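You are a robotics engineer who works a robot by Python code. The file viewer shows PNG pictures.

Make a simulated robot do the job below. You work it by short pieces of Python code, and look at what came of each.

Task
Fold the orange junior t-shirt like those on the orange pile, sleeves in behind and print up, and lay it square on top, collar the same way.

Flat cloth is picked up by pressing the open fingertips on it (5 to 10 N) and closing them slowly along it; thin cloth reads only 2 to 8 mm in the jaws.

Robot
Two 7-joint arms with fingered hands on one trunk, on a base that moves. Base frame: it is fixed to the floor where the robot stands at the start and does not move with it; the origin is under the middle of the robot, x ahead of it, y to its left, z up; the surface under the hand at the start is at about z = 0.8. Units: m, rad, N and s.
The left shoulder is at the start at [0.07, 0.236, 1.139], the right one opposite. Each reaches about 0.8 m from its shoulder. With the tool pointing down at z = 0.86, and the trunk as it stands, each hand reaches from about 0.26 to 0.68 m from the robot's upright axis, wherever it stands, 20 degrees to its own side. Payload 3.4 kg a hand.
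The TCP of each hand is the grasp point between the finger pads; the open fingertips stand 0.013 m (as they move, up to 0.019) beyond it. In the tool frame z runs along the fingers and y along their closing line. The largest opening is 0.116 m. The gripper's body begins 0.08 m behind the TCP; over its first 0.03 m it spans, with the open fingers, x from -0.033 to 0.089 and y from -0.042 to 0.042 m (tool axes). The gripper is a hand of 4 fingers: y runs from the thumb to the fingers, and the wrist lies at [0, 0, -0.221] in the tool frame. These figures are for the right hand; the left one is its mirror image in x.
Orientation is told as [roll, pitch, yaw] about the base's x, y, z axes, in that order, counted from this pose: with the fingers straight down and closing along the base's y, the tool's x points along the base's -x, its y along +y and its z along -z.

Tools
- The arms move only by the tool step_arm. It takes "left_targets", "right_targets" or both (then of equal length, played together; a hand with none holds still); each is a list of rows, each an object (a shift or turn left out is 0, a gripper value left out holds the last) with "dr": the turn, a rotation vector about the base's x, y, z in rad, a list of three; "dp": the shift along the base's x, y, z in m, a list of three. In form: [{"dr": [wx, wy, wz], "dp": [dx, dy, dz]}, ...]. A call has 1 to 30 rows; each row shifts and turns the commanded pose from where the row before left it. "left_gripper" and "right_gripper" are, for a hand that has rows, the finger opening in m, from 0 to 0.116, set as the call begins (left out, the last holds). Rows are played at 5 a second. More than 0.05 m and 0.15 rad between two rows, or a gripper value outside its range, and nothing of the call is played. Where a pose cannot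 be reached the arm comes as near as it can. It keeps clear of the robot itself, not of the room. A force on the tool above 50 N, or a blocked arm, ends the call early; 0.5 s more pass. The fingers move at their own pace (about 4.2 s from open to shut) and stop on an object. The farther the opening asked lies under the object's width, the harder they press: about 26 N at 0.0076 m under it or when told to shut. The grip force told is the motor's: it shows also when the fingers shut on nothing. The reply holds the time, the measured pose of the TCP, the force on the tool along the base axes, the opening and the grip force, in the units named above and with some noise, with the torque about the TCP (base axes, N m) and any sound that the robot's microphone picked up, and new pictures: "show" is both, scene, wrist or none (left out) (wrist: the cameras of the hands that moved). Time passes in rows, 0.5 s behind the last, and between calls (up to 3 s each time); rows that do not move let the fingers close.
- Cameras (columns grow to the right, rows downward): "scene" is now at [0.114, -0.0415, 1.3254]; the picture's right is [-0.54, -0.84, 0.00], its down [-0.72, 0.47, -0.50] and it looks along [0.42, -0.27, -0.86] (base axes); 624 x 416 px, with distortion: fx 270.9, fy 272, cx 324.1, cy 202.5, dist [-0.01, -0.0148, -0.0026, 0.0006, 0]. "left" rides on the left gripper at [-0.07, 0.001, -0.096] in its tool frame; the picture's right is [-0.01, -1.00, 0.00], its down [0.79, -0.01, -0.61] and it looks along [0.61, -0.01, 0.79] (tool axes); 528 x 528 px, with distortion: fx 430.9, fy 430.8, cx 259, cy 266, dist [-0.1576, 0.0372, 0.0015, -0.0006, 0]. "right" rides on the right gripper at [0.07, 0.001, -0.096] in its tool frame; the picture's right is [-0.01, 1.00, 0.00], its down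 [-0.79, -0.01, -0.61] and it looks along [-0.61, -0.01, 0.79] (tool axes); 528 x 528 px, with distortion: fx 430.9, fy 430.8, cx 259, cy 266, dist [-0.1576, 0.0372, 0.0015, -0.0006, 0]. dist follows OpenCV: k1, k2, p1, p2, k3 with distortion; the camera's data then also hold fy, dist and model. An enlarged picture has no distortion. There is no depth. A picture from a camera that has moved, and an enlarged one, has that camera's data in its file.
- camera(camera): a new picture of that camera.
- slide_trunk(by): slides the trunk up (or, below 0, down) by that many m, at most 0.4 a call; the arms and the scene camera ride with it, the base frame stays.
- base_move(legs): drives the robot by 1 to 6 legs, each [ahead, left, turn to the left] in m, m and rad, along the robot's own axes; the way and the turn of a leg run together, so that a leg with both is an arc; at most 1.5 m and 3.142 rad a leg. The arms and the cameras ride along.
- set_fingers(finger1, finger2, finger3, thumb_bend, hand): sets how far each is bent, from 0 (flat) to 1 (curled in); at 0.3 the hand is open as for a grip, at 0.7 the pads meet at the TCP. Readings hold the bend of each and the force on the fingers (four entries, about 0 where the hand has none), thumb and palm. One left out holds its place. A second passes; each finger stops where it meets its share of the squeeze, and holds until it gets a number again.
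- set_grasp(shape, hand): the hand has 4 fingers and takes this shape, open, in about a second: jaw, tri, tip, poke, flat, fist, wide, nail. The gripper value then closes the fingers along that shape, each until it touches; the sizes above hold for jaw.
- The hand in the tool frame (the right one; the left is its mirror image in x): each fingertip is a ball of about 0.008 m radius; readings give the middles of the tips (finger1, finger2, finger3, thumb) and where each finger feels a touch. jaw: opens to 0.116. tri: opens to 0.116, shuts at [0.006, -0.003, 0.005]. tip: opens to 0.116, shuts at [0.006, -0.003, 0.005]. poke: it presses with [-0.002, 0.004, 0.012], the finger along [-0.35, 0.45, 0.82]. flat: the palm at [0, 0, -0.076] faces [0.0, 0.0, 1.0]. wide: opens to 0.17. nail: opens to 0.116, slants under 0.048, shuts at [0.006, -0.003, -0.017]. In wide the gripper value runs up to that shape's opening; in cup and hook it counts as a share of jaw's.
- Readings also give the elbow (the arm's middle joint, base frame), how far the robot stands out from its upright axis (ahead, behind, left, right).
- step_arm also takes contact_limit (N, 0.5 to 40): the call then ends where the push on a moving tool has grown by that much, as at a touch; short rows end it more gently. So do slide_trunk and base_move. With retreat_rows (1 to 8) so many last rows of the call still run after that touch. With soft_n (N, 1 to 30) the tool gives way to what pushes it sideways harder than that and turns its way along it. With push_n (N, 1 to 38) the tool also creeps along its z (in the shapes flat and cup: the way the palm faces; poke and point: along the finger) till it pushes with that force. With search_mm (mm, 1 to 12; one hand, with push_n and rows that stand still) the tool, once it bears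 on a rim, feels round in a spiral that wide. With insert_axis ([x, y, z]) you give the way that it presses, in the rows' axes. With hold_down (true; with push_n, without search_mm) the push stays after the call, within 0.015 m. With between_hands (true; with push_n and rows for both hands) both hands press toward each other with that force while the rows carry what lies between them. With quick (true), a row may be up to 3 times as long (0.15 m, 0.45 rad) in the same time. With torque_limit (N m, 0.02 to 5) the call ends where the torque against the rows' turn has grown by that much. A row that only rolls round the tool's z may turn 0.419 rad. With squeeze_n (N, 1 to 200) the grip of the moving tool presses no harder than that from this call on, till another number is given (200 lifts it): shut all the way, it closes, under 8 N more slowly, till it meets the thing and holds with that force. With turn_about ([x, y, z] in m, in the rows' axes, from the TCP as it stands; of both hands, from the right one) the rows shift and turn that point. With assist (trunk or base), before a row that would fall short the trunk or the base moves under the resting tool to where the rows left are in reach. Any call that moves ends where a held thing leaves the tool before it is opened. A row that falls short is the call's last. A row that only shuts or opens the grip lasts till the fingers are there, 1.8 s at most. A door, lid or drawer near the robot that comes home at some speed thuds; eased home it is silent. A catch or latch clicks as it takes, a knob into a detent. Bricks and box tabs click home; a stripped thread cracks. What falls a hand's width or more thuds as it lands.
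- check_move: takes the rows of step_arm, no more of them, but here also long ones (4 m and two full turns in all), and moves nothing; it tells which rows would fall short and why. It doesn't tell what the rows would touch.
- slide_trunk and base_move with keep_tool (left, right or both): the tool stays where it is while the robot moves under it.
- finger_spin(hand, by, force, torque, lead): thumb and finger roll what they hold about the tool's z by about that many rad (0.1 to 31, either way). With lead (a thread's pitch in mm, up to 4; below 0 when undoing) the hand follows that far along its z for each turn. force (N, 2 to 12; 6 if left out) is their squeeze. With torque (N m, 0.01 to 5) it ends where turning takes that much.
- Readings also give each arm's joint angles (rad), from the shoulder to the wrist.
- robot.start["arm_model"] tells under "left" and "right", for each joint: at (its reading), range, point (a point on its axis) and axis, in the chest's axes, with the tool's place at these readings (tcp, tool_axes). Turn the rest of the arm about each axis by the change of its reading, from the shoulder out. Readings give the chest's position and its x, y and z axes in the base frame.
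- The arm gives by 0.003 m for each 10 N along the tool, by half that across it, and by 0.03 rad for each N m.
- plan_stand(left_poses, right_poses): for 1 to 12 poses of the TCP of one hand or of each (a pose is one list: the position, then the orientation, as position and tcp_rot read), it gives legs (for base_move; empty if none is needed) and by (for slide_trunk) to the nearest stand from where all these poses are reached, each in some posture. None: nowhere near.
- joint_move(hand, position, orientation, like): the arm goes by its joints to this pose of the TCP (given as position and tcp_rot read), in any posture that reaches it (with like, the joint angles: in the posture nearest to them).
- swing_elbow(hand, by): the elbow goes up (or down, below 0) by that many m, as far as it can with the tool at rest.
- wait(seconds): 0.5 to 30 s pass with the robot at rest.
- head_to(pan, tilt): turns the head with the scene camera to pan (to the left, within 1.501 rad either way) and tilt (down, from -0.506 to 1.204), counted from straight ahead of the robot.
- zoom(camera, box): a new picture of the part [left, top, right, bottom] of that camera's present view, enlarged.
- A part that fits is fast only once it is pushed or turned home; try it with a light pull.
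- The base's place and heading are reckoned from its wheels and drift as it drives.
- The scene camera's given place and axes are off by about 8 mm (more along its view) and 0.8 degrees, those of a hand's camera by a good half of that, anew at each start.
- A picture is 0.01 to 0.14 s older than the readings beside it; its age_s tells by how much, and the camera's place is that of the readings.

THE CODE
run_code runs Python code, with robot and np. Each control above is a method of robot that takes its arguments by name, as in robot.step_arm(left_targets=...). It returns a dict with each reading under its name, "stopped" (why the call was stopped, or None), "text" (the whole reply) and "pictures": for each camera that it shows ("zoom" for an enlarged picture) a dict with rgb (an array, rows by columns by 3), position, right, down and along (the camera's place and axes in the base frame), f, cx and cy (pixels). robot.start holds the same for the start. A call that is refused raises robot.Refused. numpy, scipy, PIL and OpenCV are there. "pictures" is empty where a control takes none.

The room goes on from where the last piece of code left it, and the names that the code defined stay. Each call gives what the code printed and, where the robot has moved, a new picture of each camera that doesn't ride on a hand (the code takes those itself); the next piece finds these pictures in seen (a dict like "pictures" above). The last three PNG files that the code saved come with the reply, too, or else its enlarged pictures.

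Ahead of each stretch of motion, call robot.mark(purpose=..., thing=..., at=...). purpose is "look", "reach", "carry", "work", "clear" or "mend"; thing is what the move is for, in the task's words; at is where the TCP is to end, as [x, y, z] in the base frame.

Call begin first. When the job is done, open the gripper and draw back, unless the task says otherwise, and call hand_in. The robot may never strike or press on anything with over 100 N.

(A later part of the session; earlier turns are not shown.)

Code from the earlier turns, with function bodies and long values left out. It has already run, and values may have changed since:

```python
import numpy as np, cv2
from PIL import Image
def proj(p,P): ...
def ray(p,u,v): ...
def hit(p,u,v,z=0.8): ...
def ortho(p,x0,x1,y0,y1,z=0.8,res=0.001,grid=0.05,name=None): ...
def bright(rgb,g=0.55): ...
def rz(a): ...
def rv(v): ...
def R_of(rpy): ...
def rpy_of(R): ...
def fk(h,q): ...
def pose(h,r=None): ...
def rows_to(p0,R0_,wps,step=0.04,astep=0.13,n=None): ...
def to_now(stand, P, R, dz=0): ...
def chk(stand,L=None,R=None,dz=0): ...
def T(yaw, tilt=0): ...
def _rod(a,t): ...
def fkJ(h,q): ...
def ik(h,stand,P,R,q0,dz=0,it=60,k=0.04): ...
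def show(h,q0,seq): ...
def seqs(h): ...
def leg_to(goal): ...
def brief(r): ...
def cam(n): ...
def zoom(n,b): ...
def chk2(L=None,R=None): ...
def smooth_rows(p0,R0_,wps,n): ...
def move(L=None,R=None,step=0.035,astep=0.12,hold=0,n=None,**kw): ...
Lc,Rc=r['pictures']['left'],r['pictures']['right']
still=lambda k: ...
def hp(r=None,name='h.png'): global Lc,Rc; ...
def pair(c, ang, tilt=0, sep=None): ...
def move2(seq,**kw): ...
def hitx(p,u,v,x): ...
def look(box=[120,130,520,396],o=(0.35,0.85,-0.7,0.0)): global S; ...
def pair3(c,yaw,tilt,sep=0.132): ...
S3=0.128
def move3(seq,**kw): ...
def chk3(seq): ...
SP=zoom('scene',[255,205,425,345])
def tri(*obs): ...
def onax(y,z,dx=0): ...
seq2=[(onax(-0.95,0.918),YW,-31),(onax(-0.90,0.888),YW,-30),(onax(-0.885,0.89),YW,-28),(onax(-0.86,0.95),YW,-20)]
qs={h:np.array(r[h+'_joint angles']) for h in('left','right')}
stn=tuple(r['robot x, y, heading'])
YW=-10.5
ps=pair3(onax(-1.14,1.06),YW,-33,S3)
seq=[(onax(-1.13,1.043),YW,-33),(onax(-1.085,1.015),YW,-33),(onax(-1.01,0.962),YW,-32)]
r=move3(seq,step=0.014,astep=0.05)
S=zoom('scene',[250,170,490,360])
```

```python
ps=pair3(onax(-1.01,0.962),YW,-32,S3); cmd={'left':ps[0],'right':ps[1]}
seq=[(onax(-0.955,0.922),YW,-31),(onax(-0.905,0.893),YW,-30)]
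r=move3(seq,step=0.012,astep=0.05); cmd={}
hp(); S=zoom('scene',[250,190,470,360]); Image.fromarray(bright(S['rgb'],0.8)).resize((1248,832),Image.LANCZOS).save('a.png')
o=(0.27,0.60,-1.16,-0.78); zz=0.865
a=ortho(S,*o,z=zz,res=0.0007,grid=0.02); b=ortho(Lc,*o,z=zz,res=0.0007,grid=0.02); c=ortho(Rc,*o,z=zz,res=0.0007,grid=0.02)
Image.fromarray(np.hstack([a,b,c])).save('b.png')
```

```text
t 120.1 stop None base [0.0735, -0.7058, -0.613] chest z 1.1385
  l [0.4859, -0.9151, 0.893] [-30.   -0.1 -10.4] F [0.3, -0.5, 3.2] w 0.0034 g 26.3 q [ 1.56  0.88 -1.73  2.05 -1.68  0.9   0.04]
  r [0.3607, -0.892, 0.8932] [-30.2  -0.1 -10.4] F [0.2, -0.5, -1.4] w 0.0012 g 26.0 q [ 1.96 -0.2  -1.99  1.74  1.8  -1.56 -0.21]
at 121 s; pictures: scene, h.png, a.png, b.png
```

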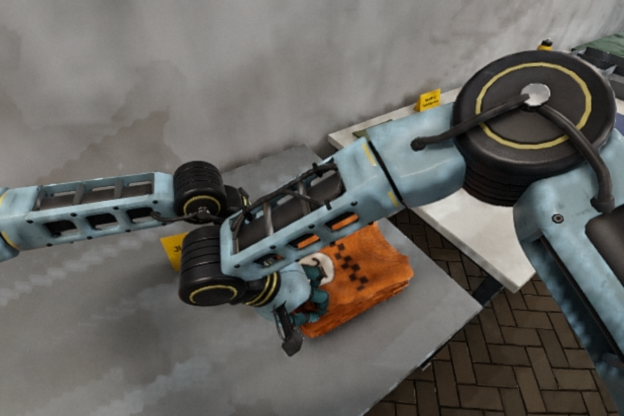

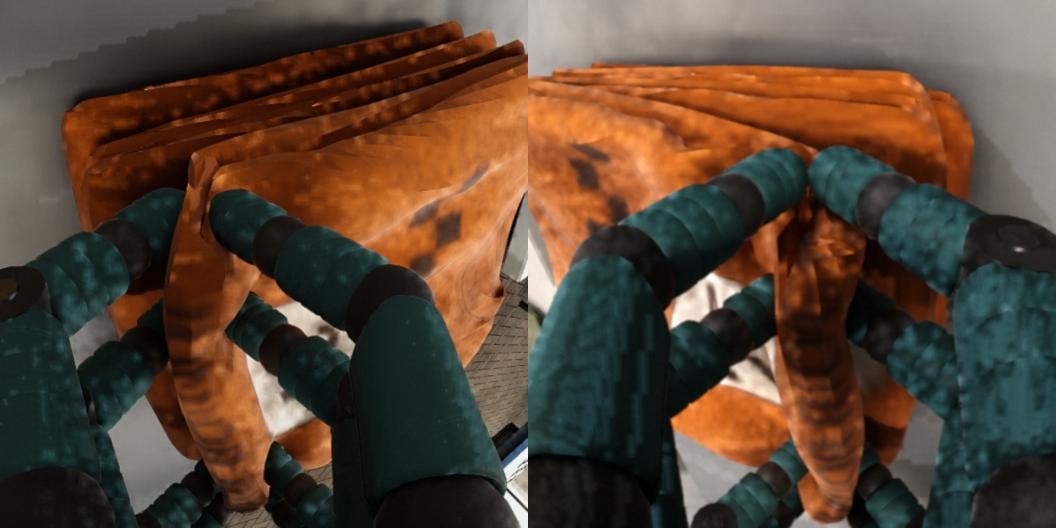

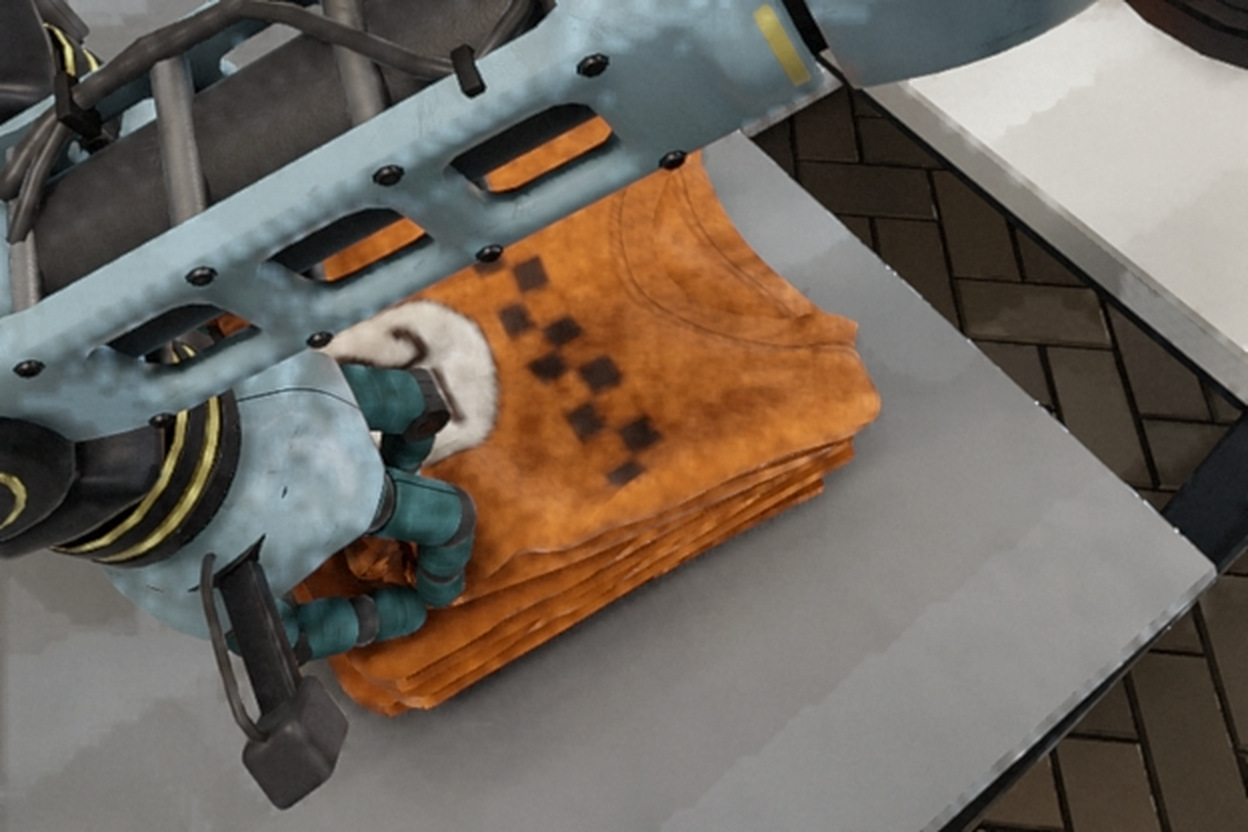

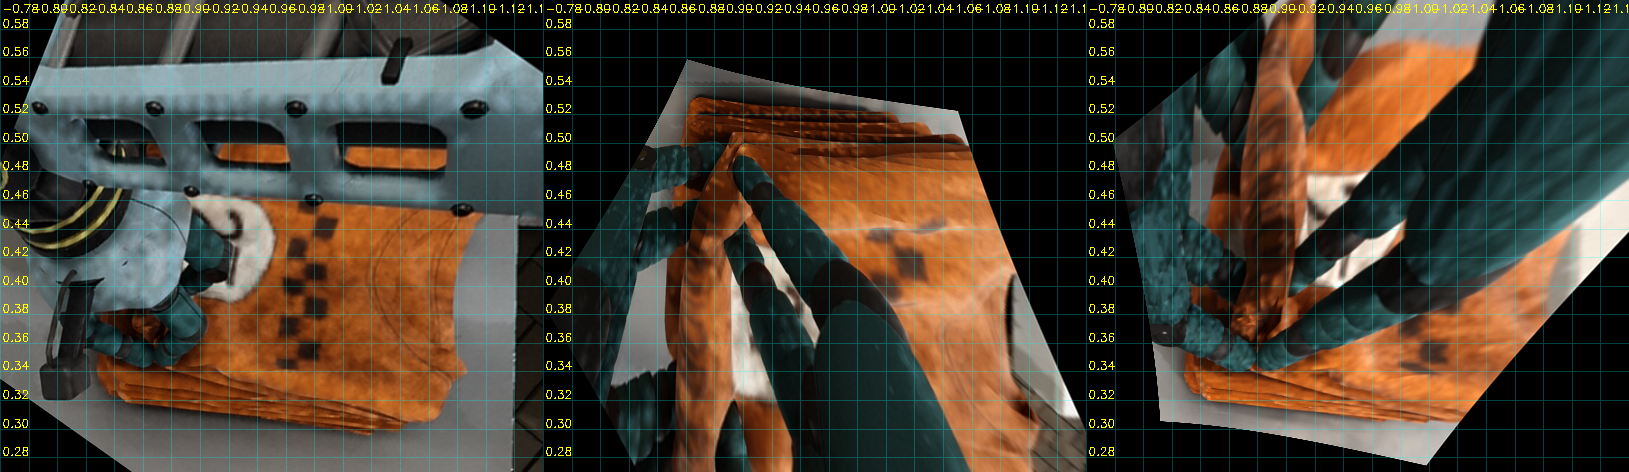

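```python
ps=pair3(onax(-0.905,0.893),YW,-30,S3); cmd={'left':ps[0],'right':ps[1]}
s1=[(onax(-0.897,0.888,0.004),-10,-30)]; s2=[(onax(-0.883,0.892,0.004),-10,-27)]; s3=[(onax(-0.865,0.93,0.004),-10,-22),(onax(-0.80,1.02,0.03),-15,-10)]
print(chk3(s1+s2+s3))
r=move3(s1,n=[2])
ps=pair3(*s1[0],S3); cmd={'left':ps[0],'right':ps[1]}
robot.mark(purpose='clear',thing='orange junior t-shirt',at=[0.367,-0.872,0.892])
r=move3(s2,n=[11],left_gripper=0.07,right_gripper=0.07); cmd={}
hp(); S=zoom('scene',[250,190,470,360]); Image.fromarray(bright(S['rgb'],0.8)).resize((1248,832),Image.LANCZOS).save('a.png')
```

```text
every row is in reach
t 121.6 stop None base [0.0735, -0.7058, -0.613] chest z 1.1385
  l [0.4908, -0.9066, 0.8888] [-30.1   0.   -9.9] F [-0.2, -1.1, 4.5] w 0.0034 g 26.0 q [ 1.55  0.92 -1.73  2.06 -1.68  0.89  0.02]
  r [0.3648, -0.8845, 0.8887] [-30.3   0.   -9.8] F [-0.2, -1.2, -1.5] w 0.0012 g 26.0 q [ 1.95 -0.23 -1.99  1.7   1.79 -1.56 -0.22]
t 125.1 stop None base [0.0735, -0.7058, -0.613] chest z 1.1385
  l [0.4916, -0.8924, 0.892] [-27.4  -0.2  -9.9] F [0.1, 0.1, 2.7] w 0.0713 g 0.1 q [ 1.57  0.94 -1.73  2.08 -1.67  0.96  0.03]
  r [0.3659, -0.8709, 0.8926] [-27.2  -0.1  -9.8] F [0.3, -0.5, -2.0] w 0.0704 g 0.1 q [ 1.94 -0.22 -1.95  1.71  1.8  -1.55 -0.21]
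at 125 s; pictures: scene, h.png, a.png
```

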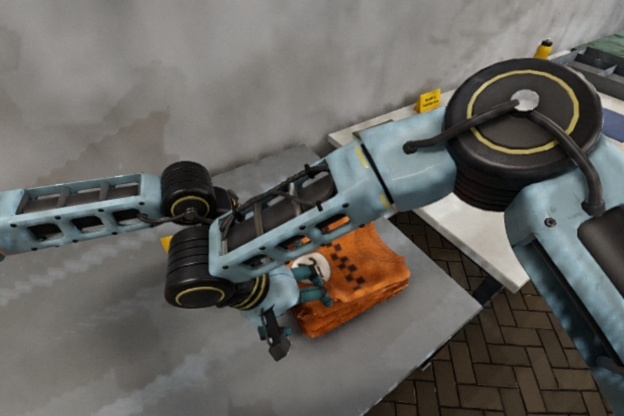

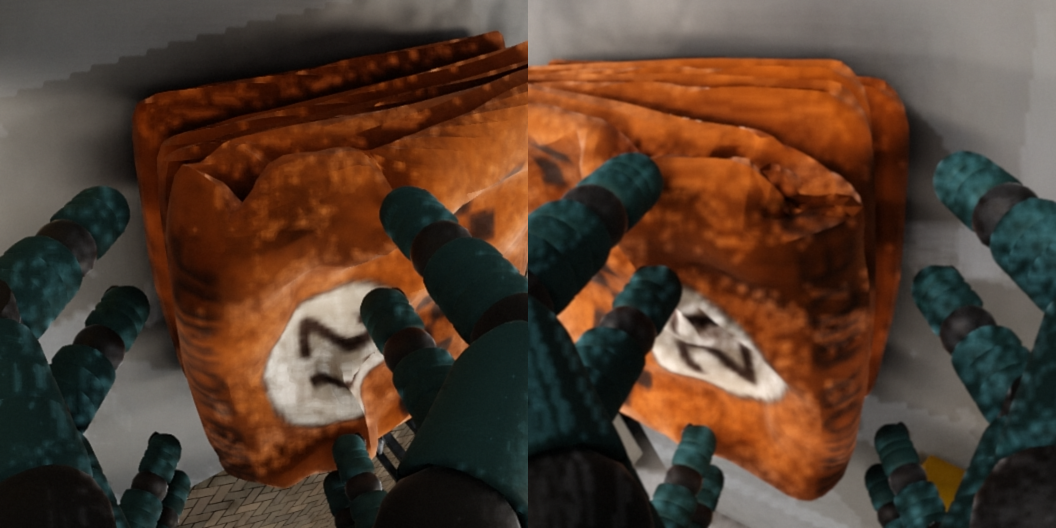

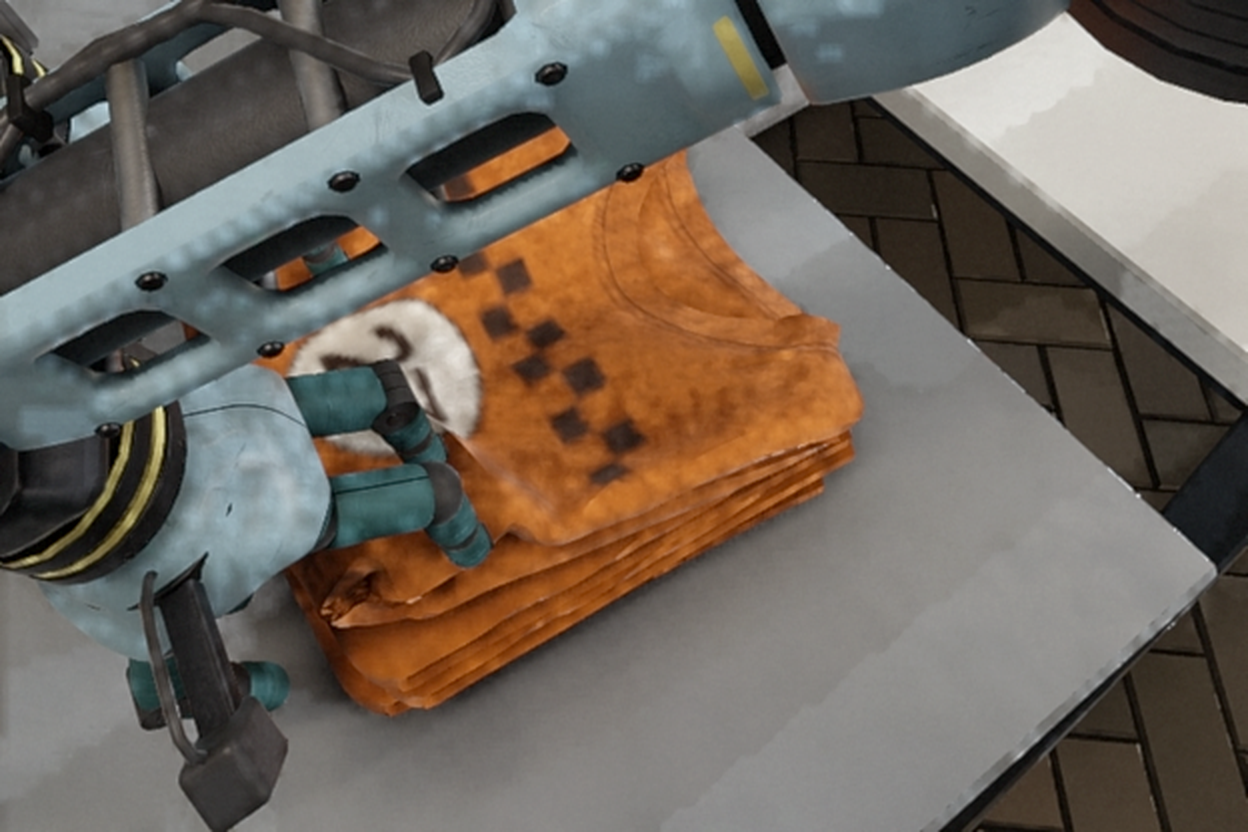

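```python
p1=pair3(onax(-0.868,0.945,0.004),-10,-22,S3+0.01)
Lw=[p1[0],([0.53,-0.81,1.01],T(-18,-10)),([0.55,-0.74,1.04],T(-25,0))]
Rw=[p1[1],([0.30,-0.95,1.02],T(-12,-10)),([0.235,-1.10,1.05],T(-12,0))]
print(chk2(L=Lw,R=Rw))
robot.mark(purpose='clear',thing='orange junior t-shirt',at=[0.235,-1.10,1.05])
r=move(L=Lw,R=Rw,step=0.03)
hp(); S=zoom('scene',[255,195,435,350]); Image.fromarray(bright(S['rgb'],0.85)).resize((1248,832),Image.LANCZOS).save('a.png')
o=(0.27,0.60,-1.16,-0.78)
a=ortho(S,*o,z=0.868,res=0.0006,grid=0.02); b=ortho(SP,*o,z=0.852,res=0.0006,grid=0.02)
Image.fromarray(np.hstack([a,b])).save('b.png')
```

```text
every row is in reach
t 129.1 stop None base [0.0735, -0.7058, -0.613] chest z 1.1379
  l [0.5496, -0.7411, 1.0407] [  0.2   0.2 -24.8] F [0.1, 0.0, -0.1] w 0.071 g 0.0 q [ 1.94  1.09 -1.59  2.   -1.28  1.78 -0.45]
  r [0.236, -1.1002, 1.0499] [  0.   -0.1 -12.1] F [0.2, -0.2, -0.2] w 0.0704 g 0.1 q [ 2.11  1.15 -1.68  2.18  1.97 -1.75 -0.92]
at 129 s; pictures: scene, h.png, a.png, b.png
```

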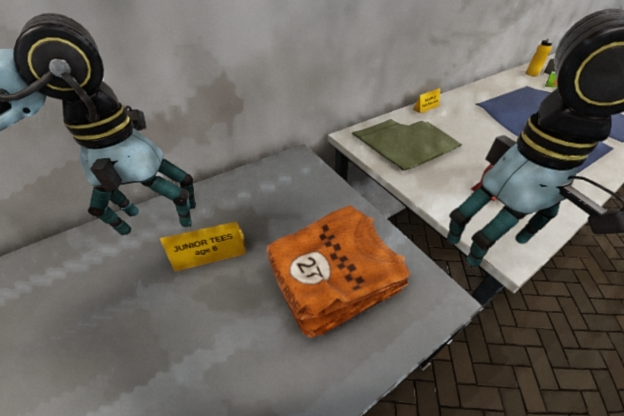

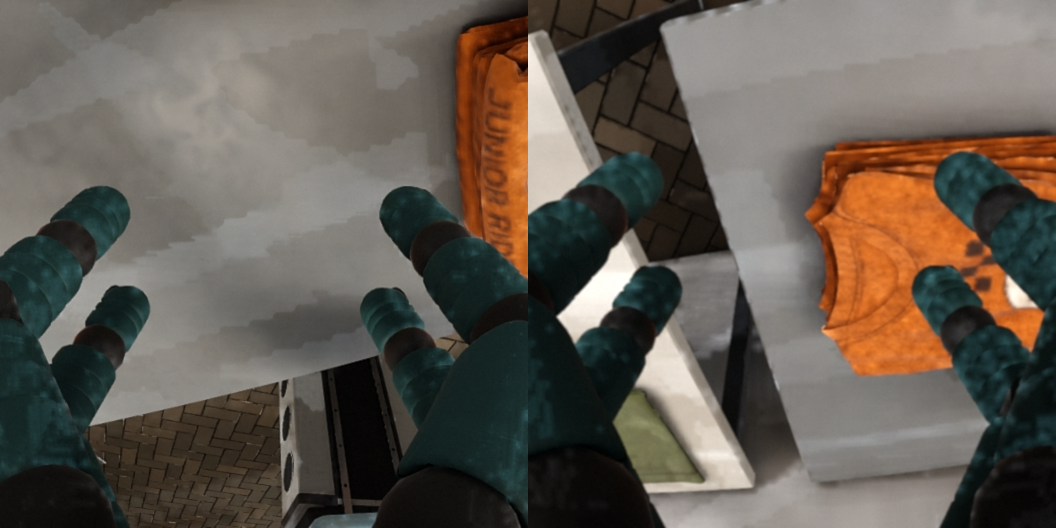

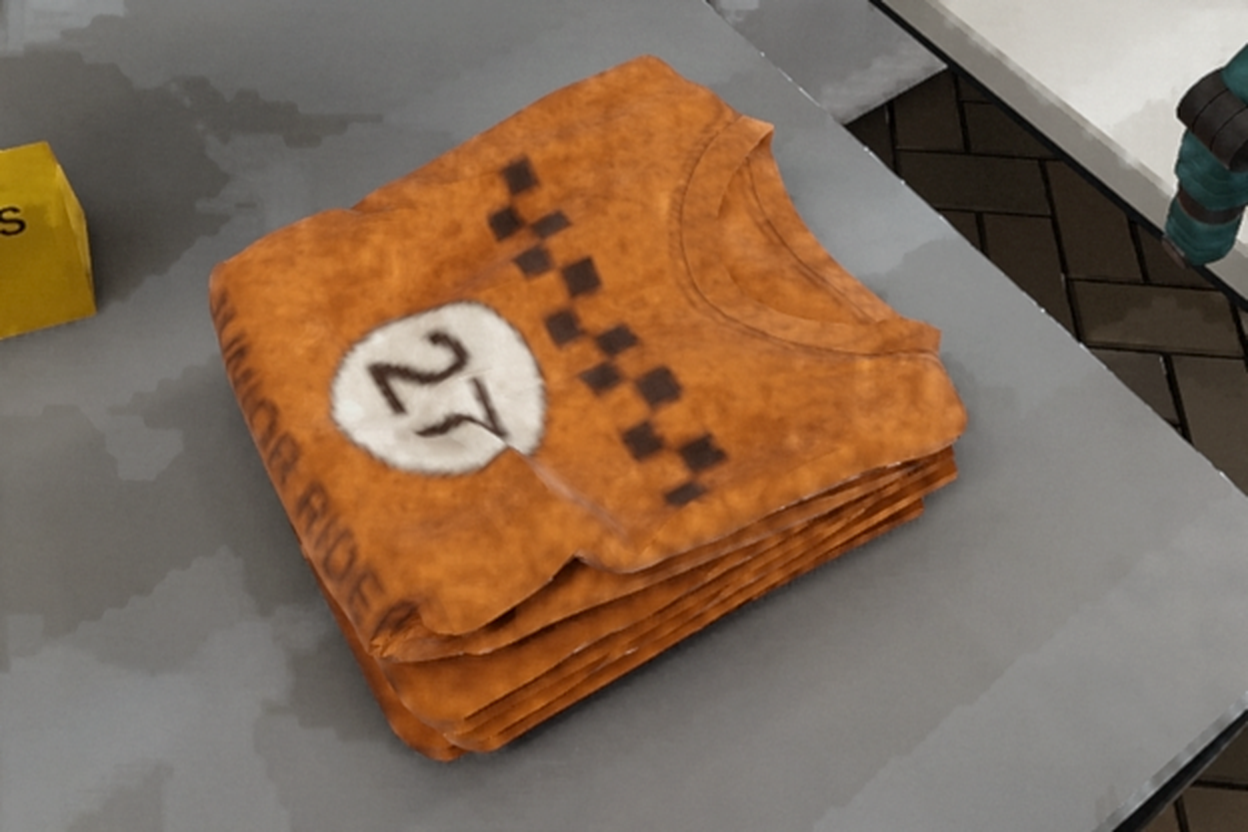

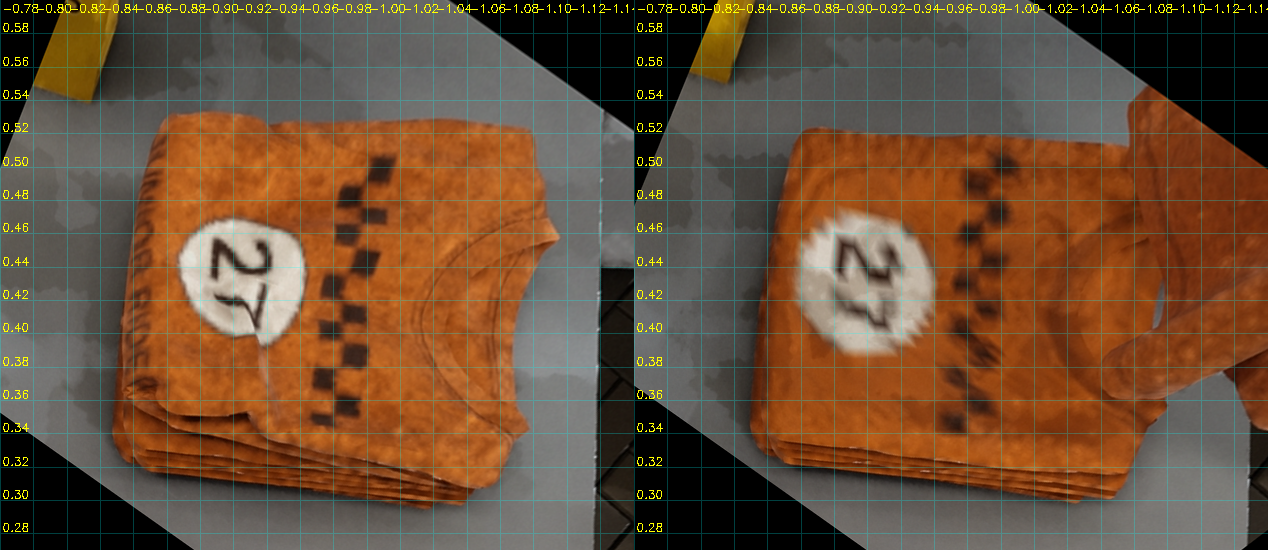

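```python
RP=zoom('right',[260,120,528,388]); LP=zoom('left',[300,0,528,290])
Image.fromarray(RP['rgb']).resize((1056,1056),Image.LANCZOS).save('h.png')
Image.fromarray(LP['rgb']).resize((1056,1056),Image.LANCZOS).save('c.png')
o=(0.27,0.60,-1.16,-0.78)
ims=[]
for zz in(0.865,0.88):
    ims.append(np.hstack([ortho(p,*o,z=zz,res=0.0007,grid=0.02) for p in(S,RP,LP)]))
Image.fromarray(np.vstack(ims)).save('b.png')
```

```text
at 129 s; pictures: h.png, c.png, b.png
```

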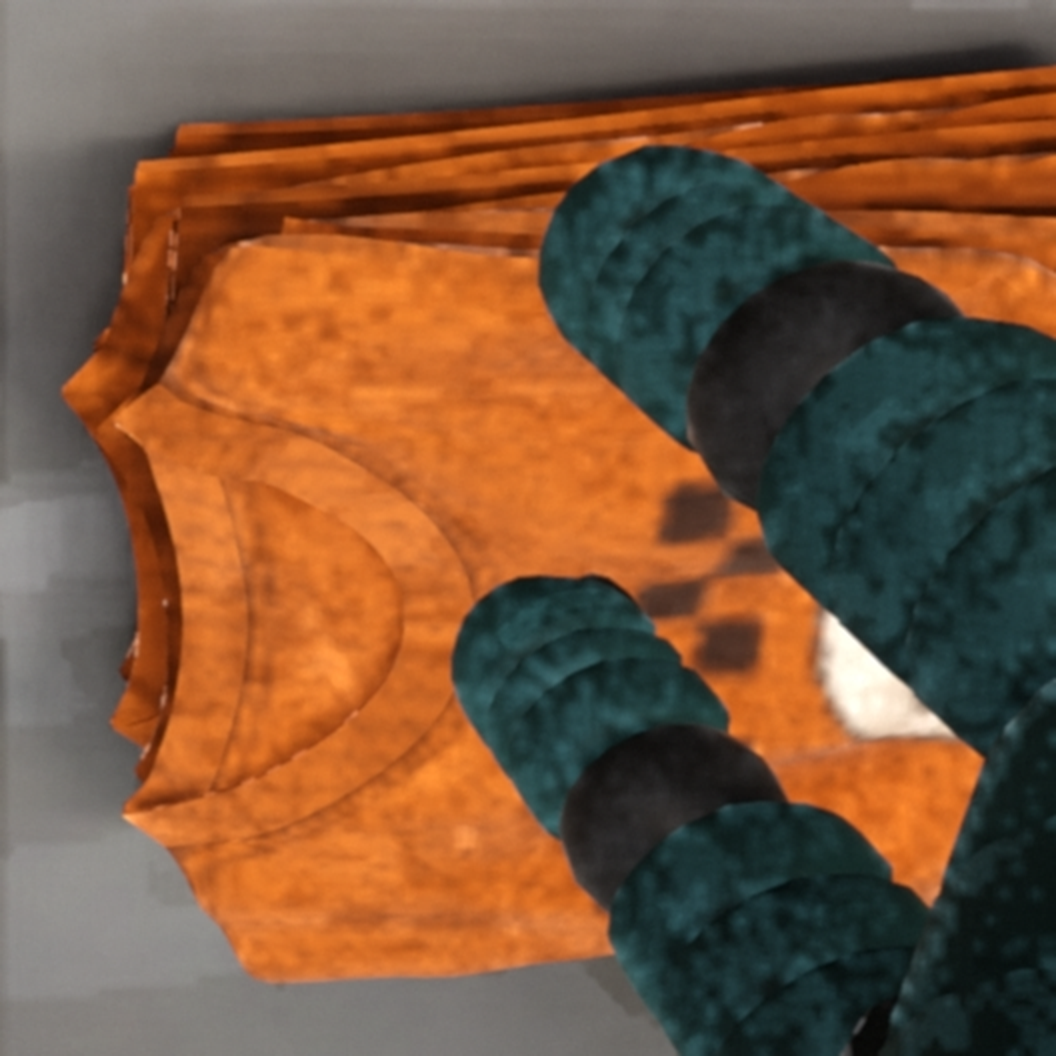

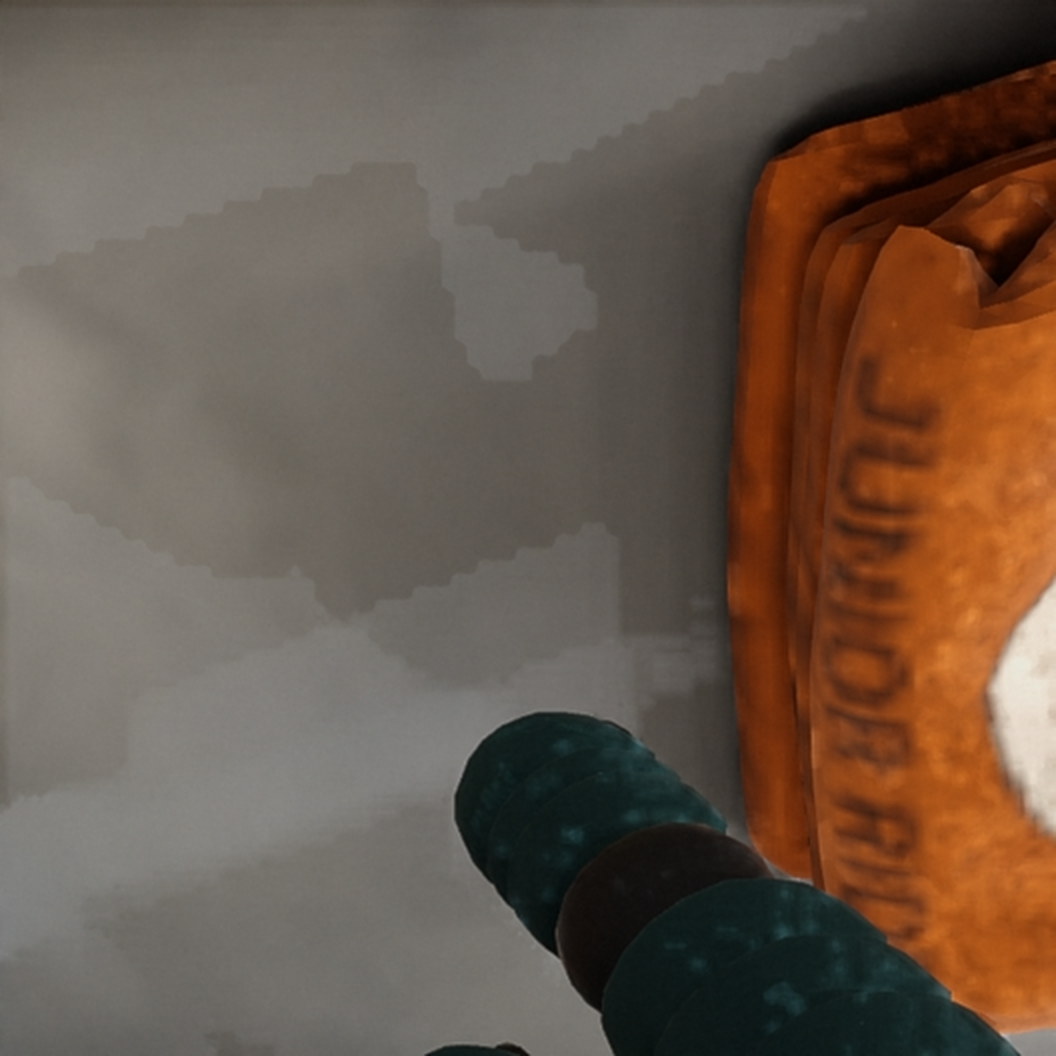

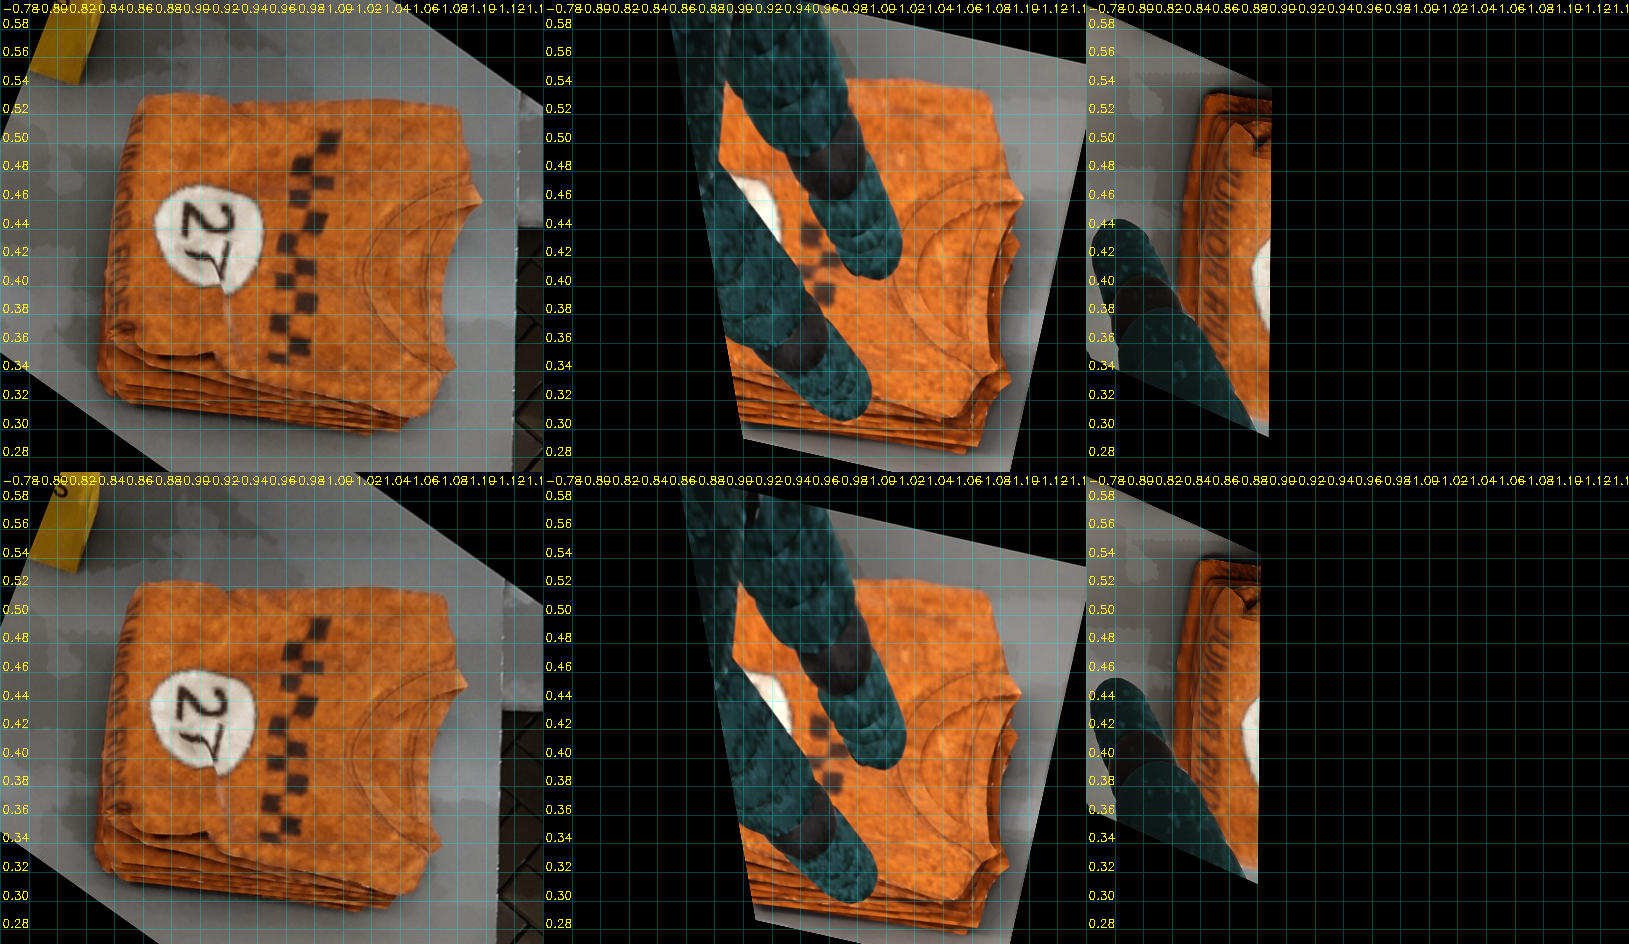

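Request:
hand_in()

```text
Handed in.
```

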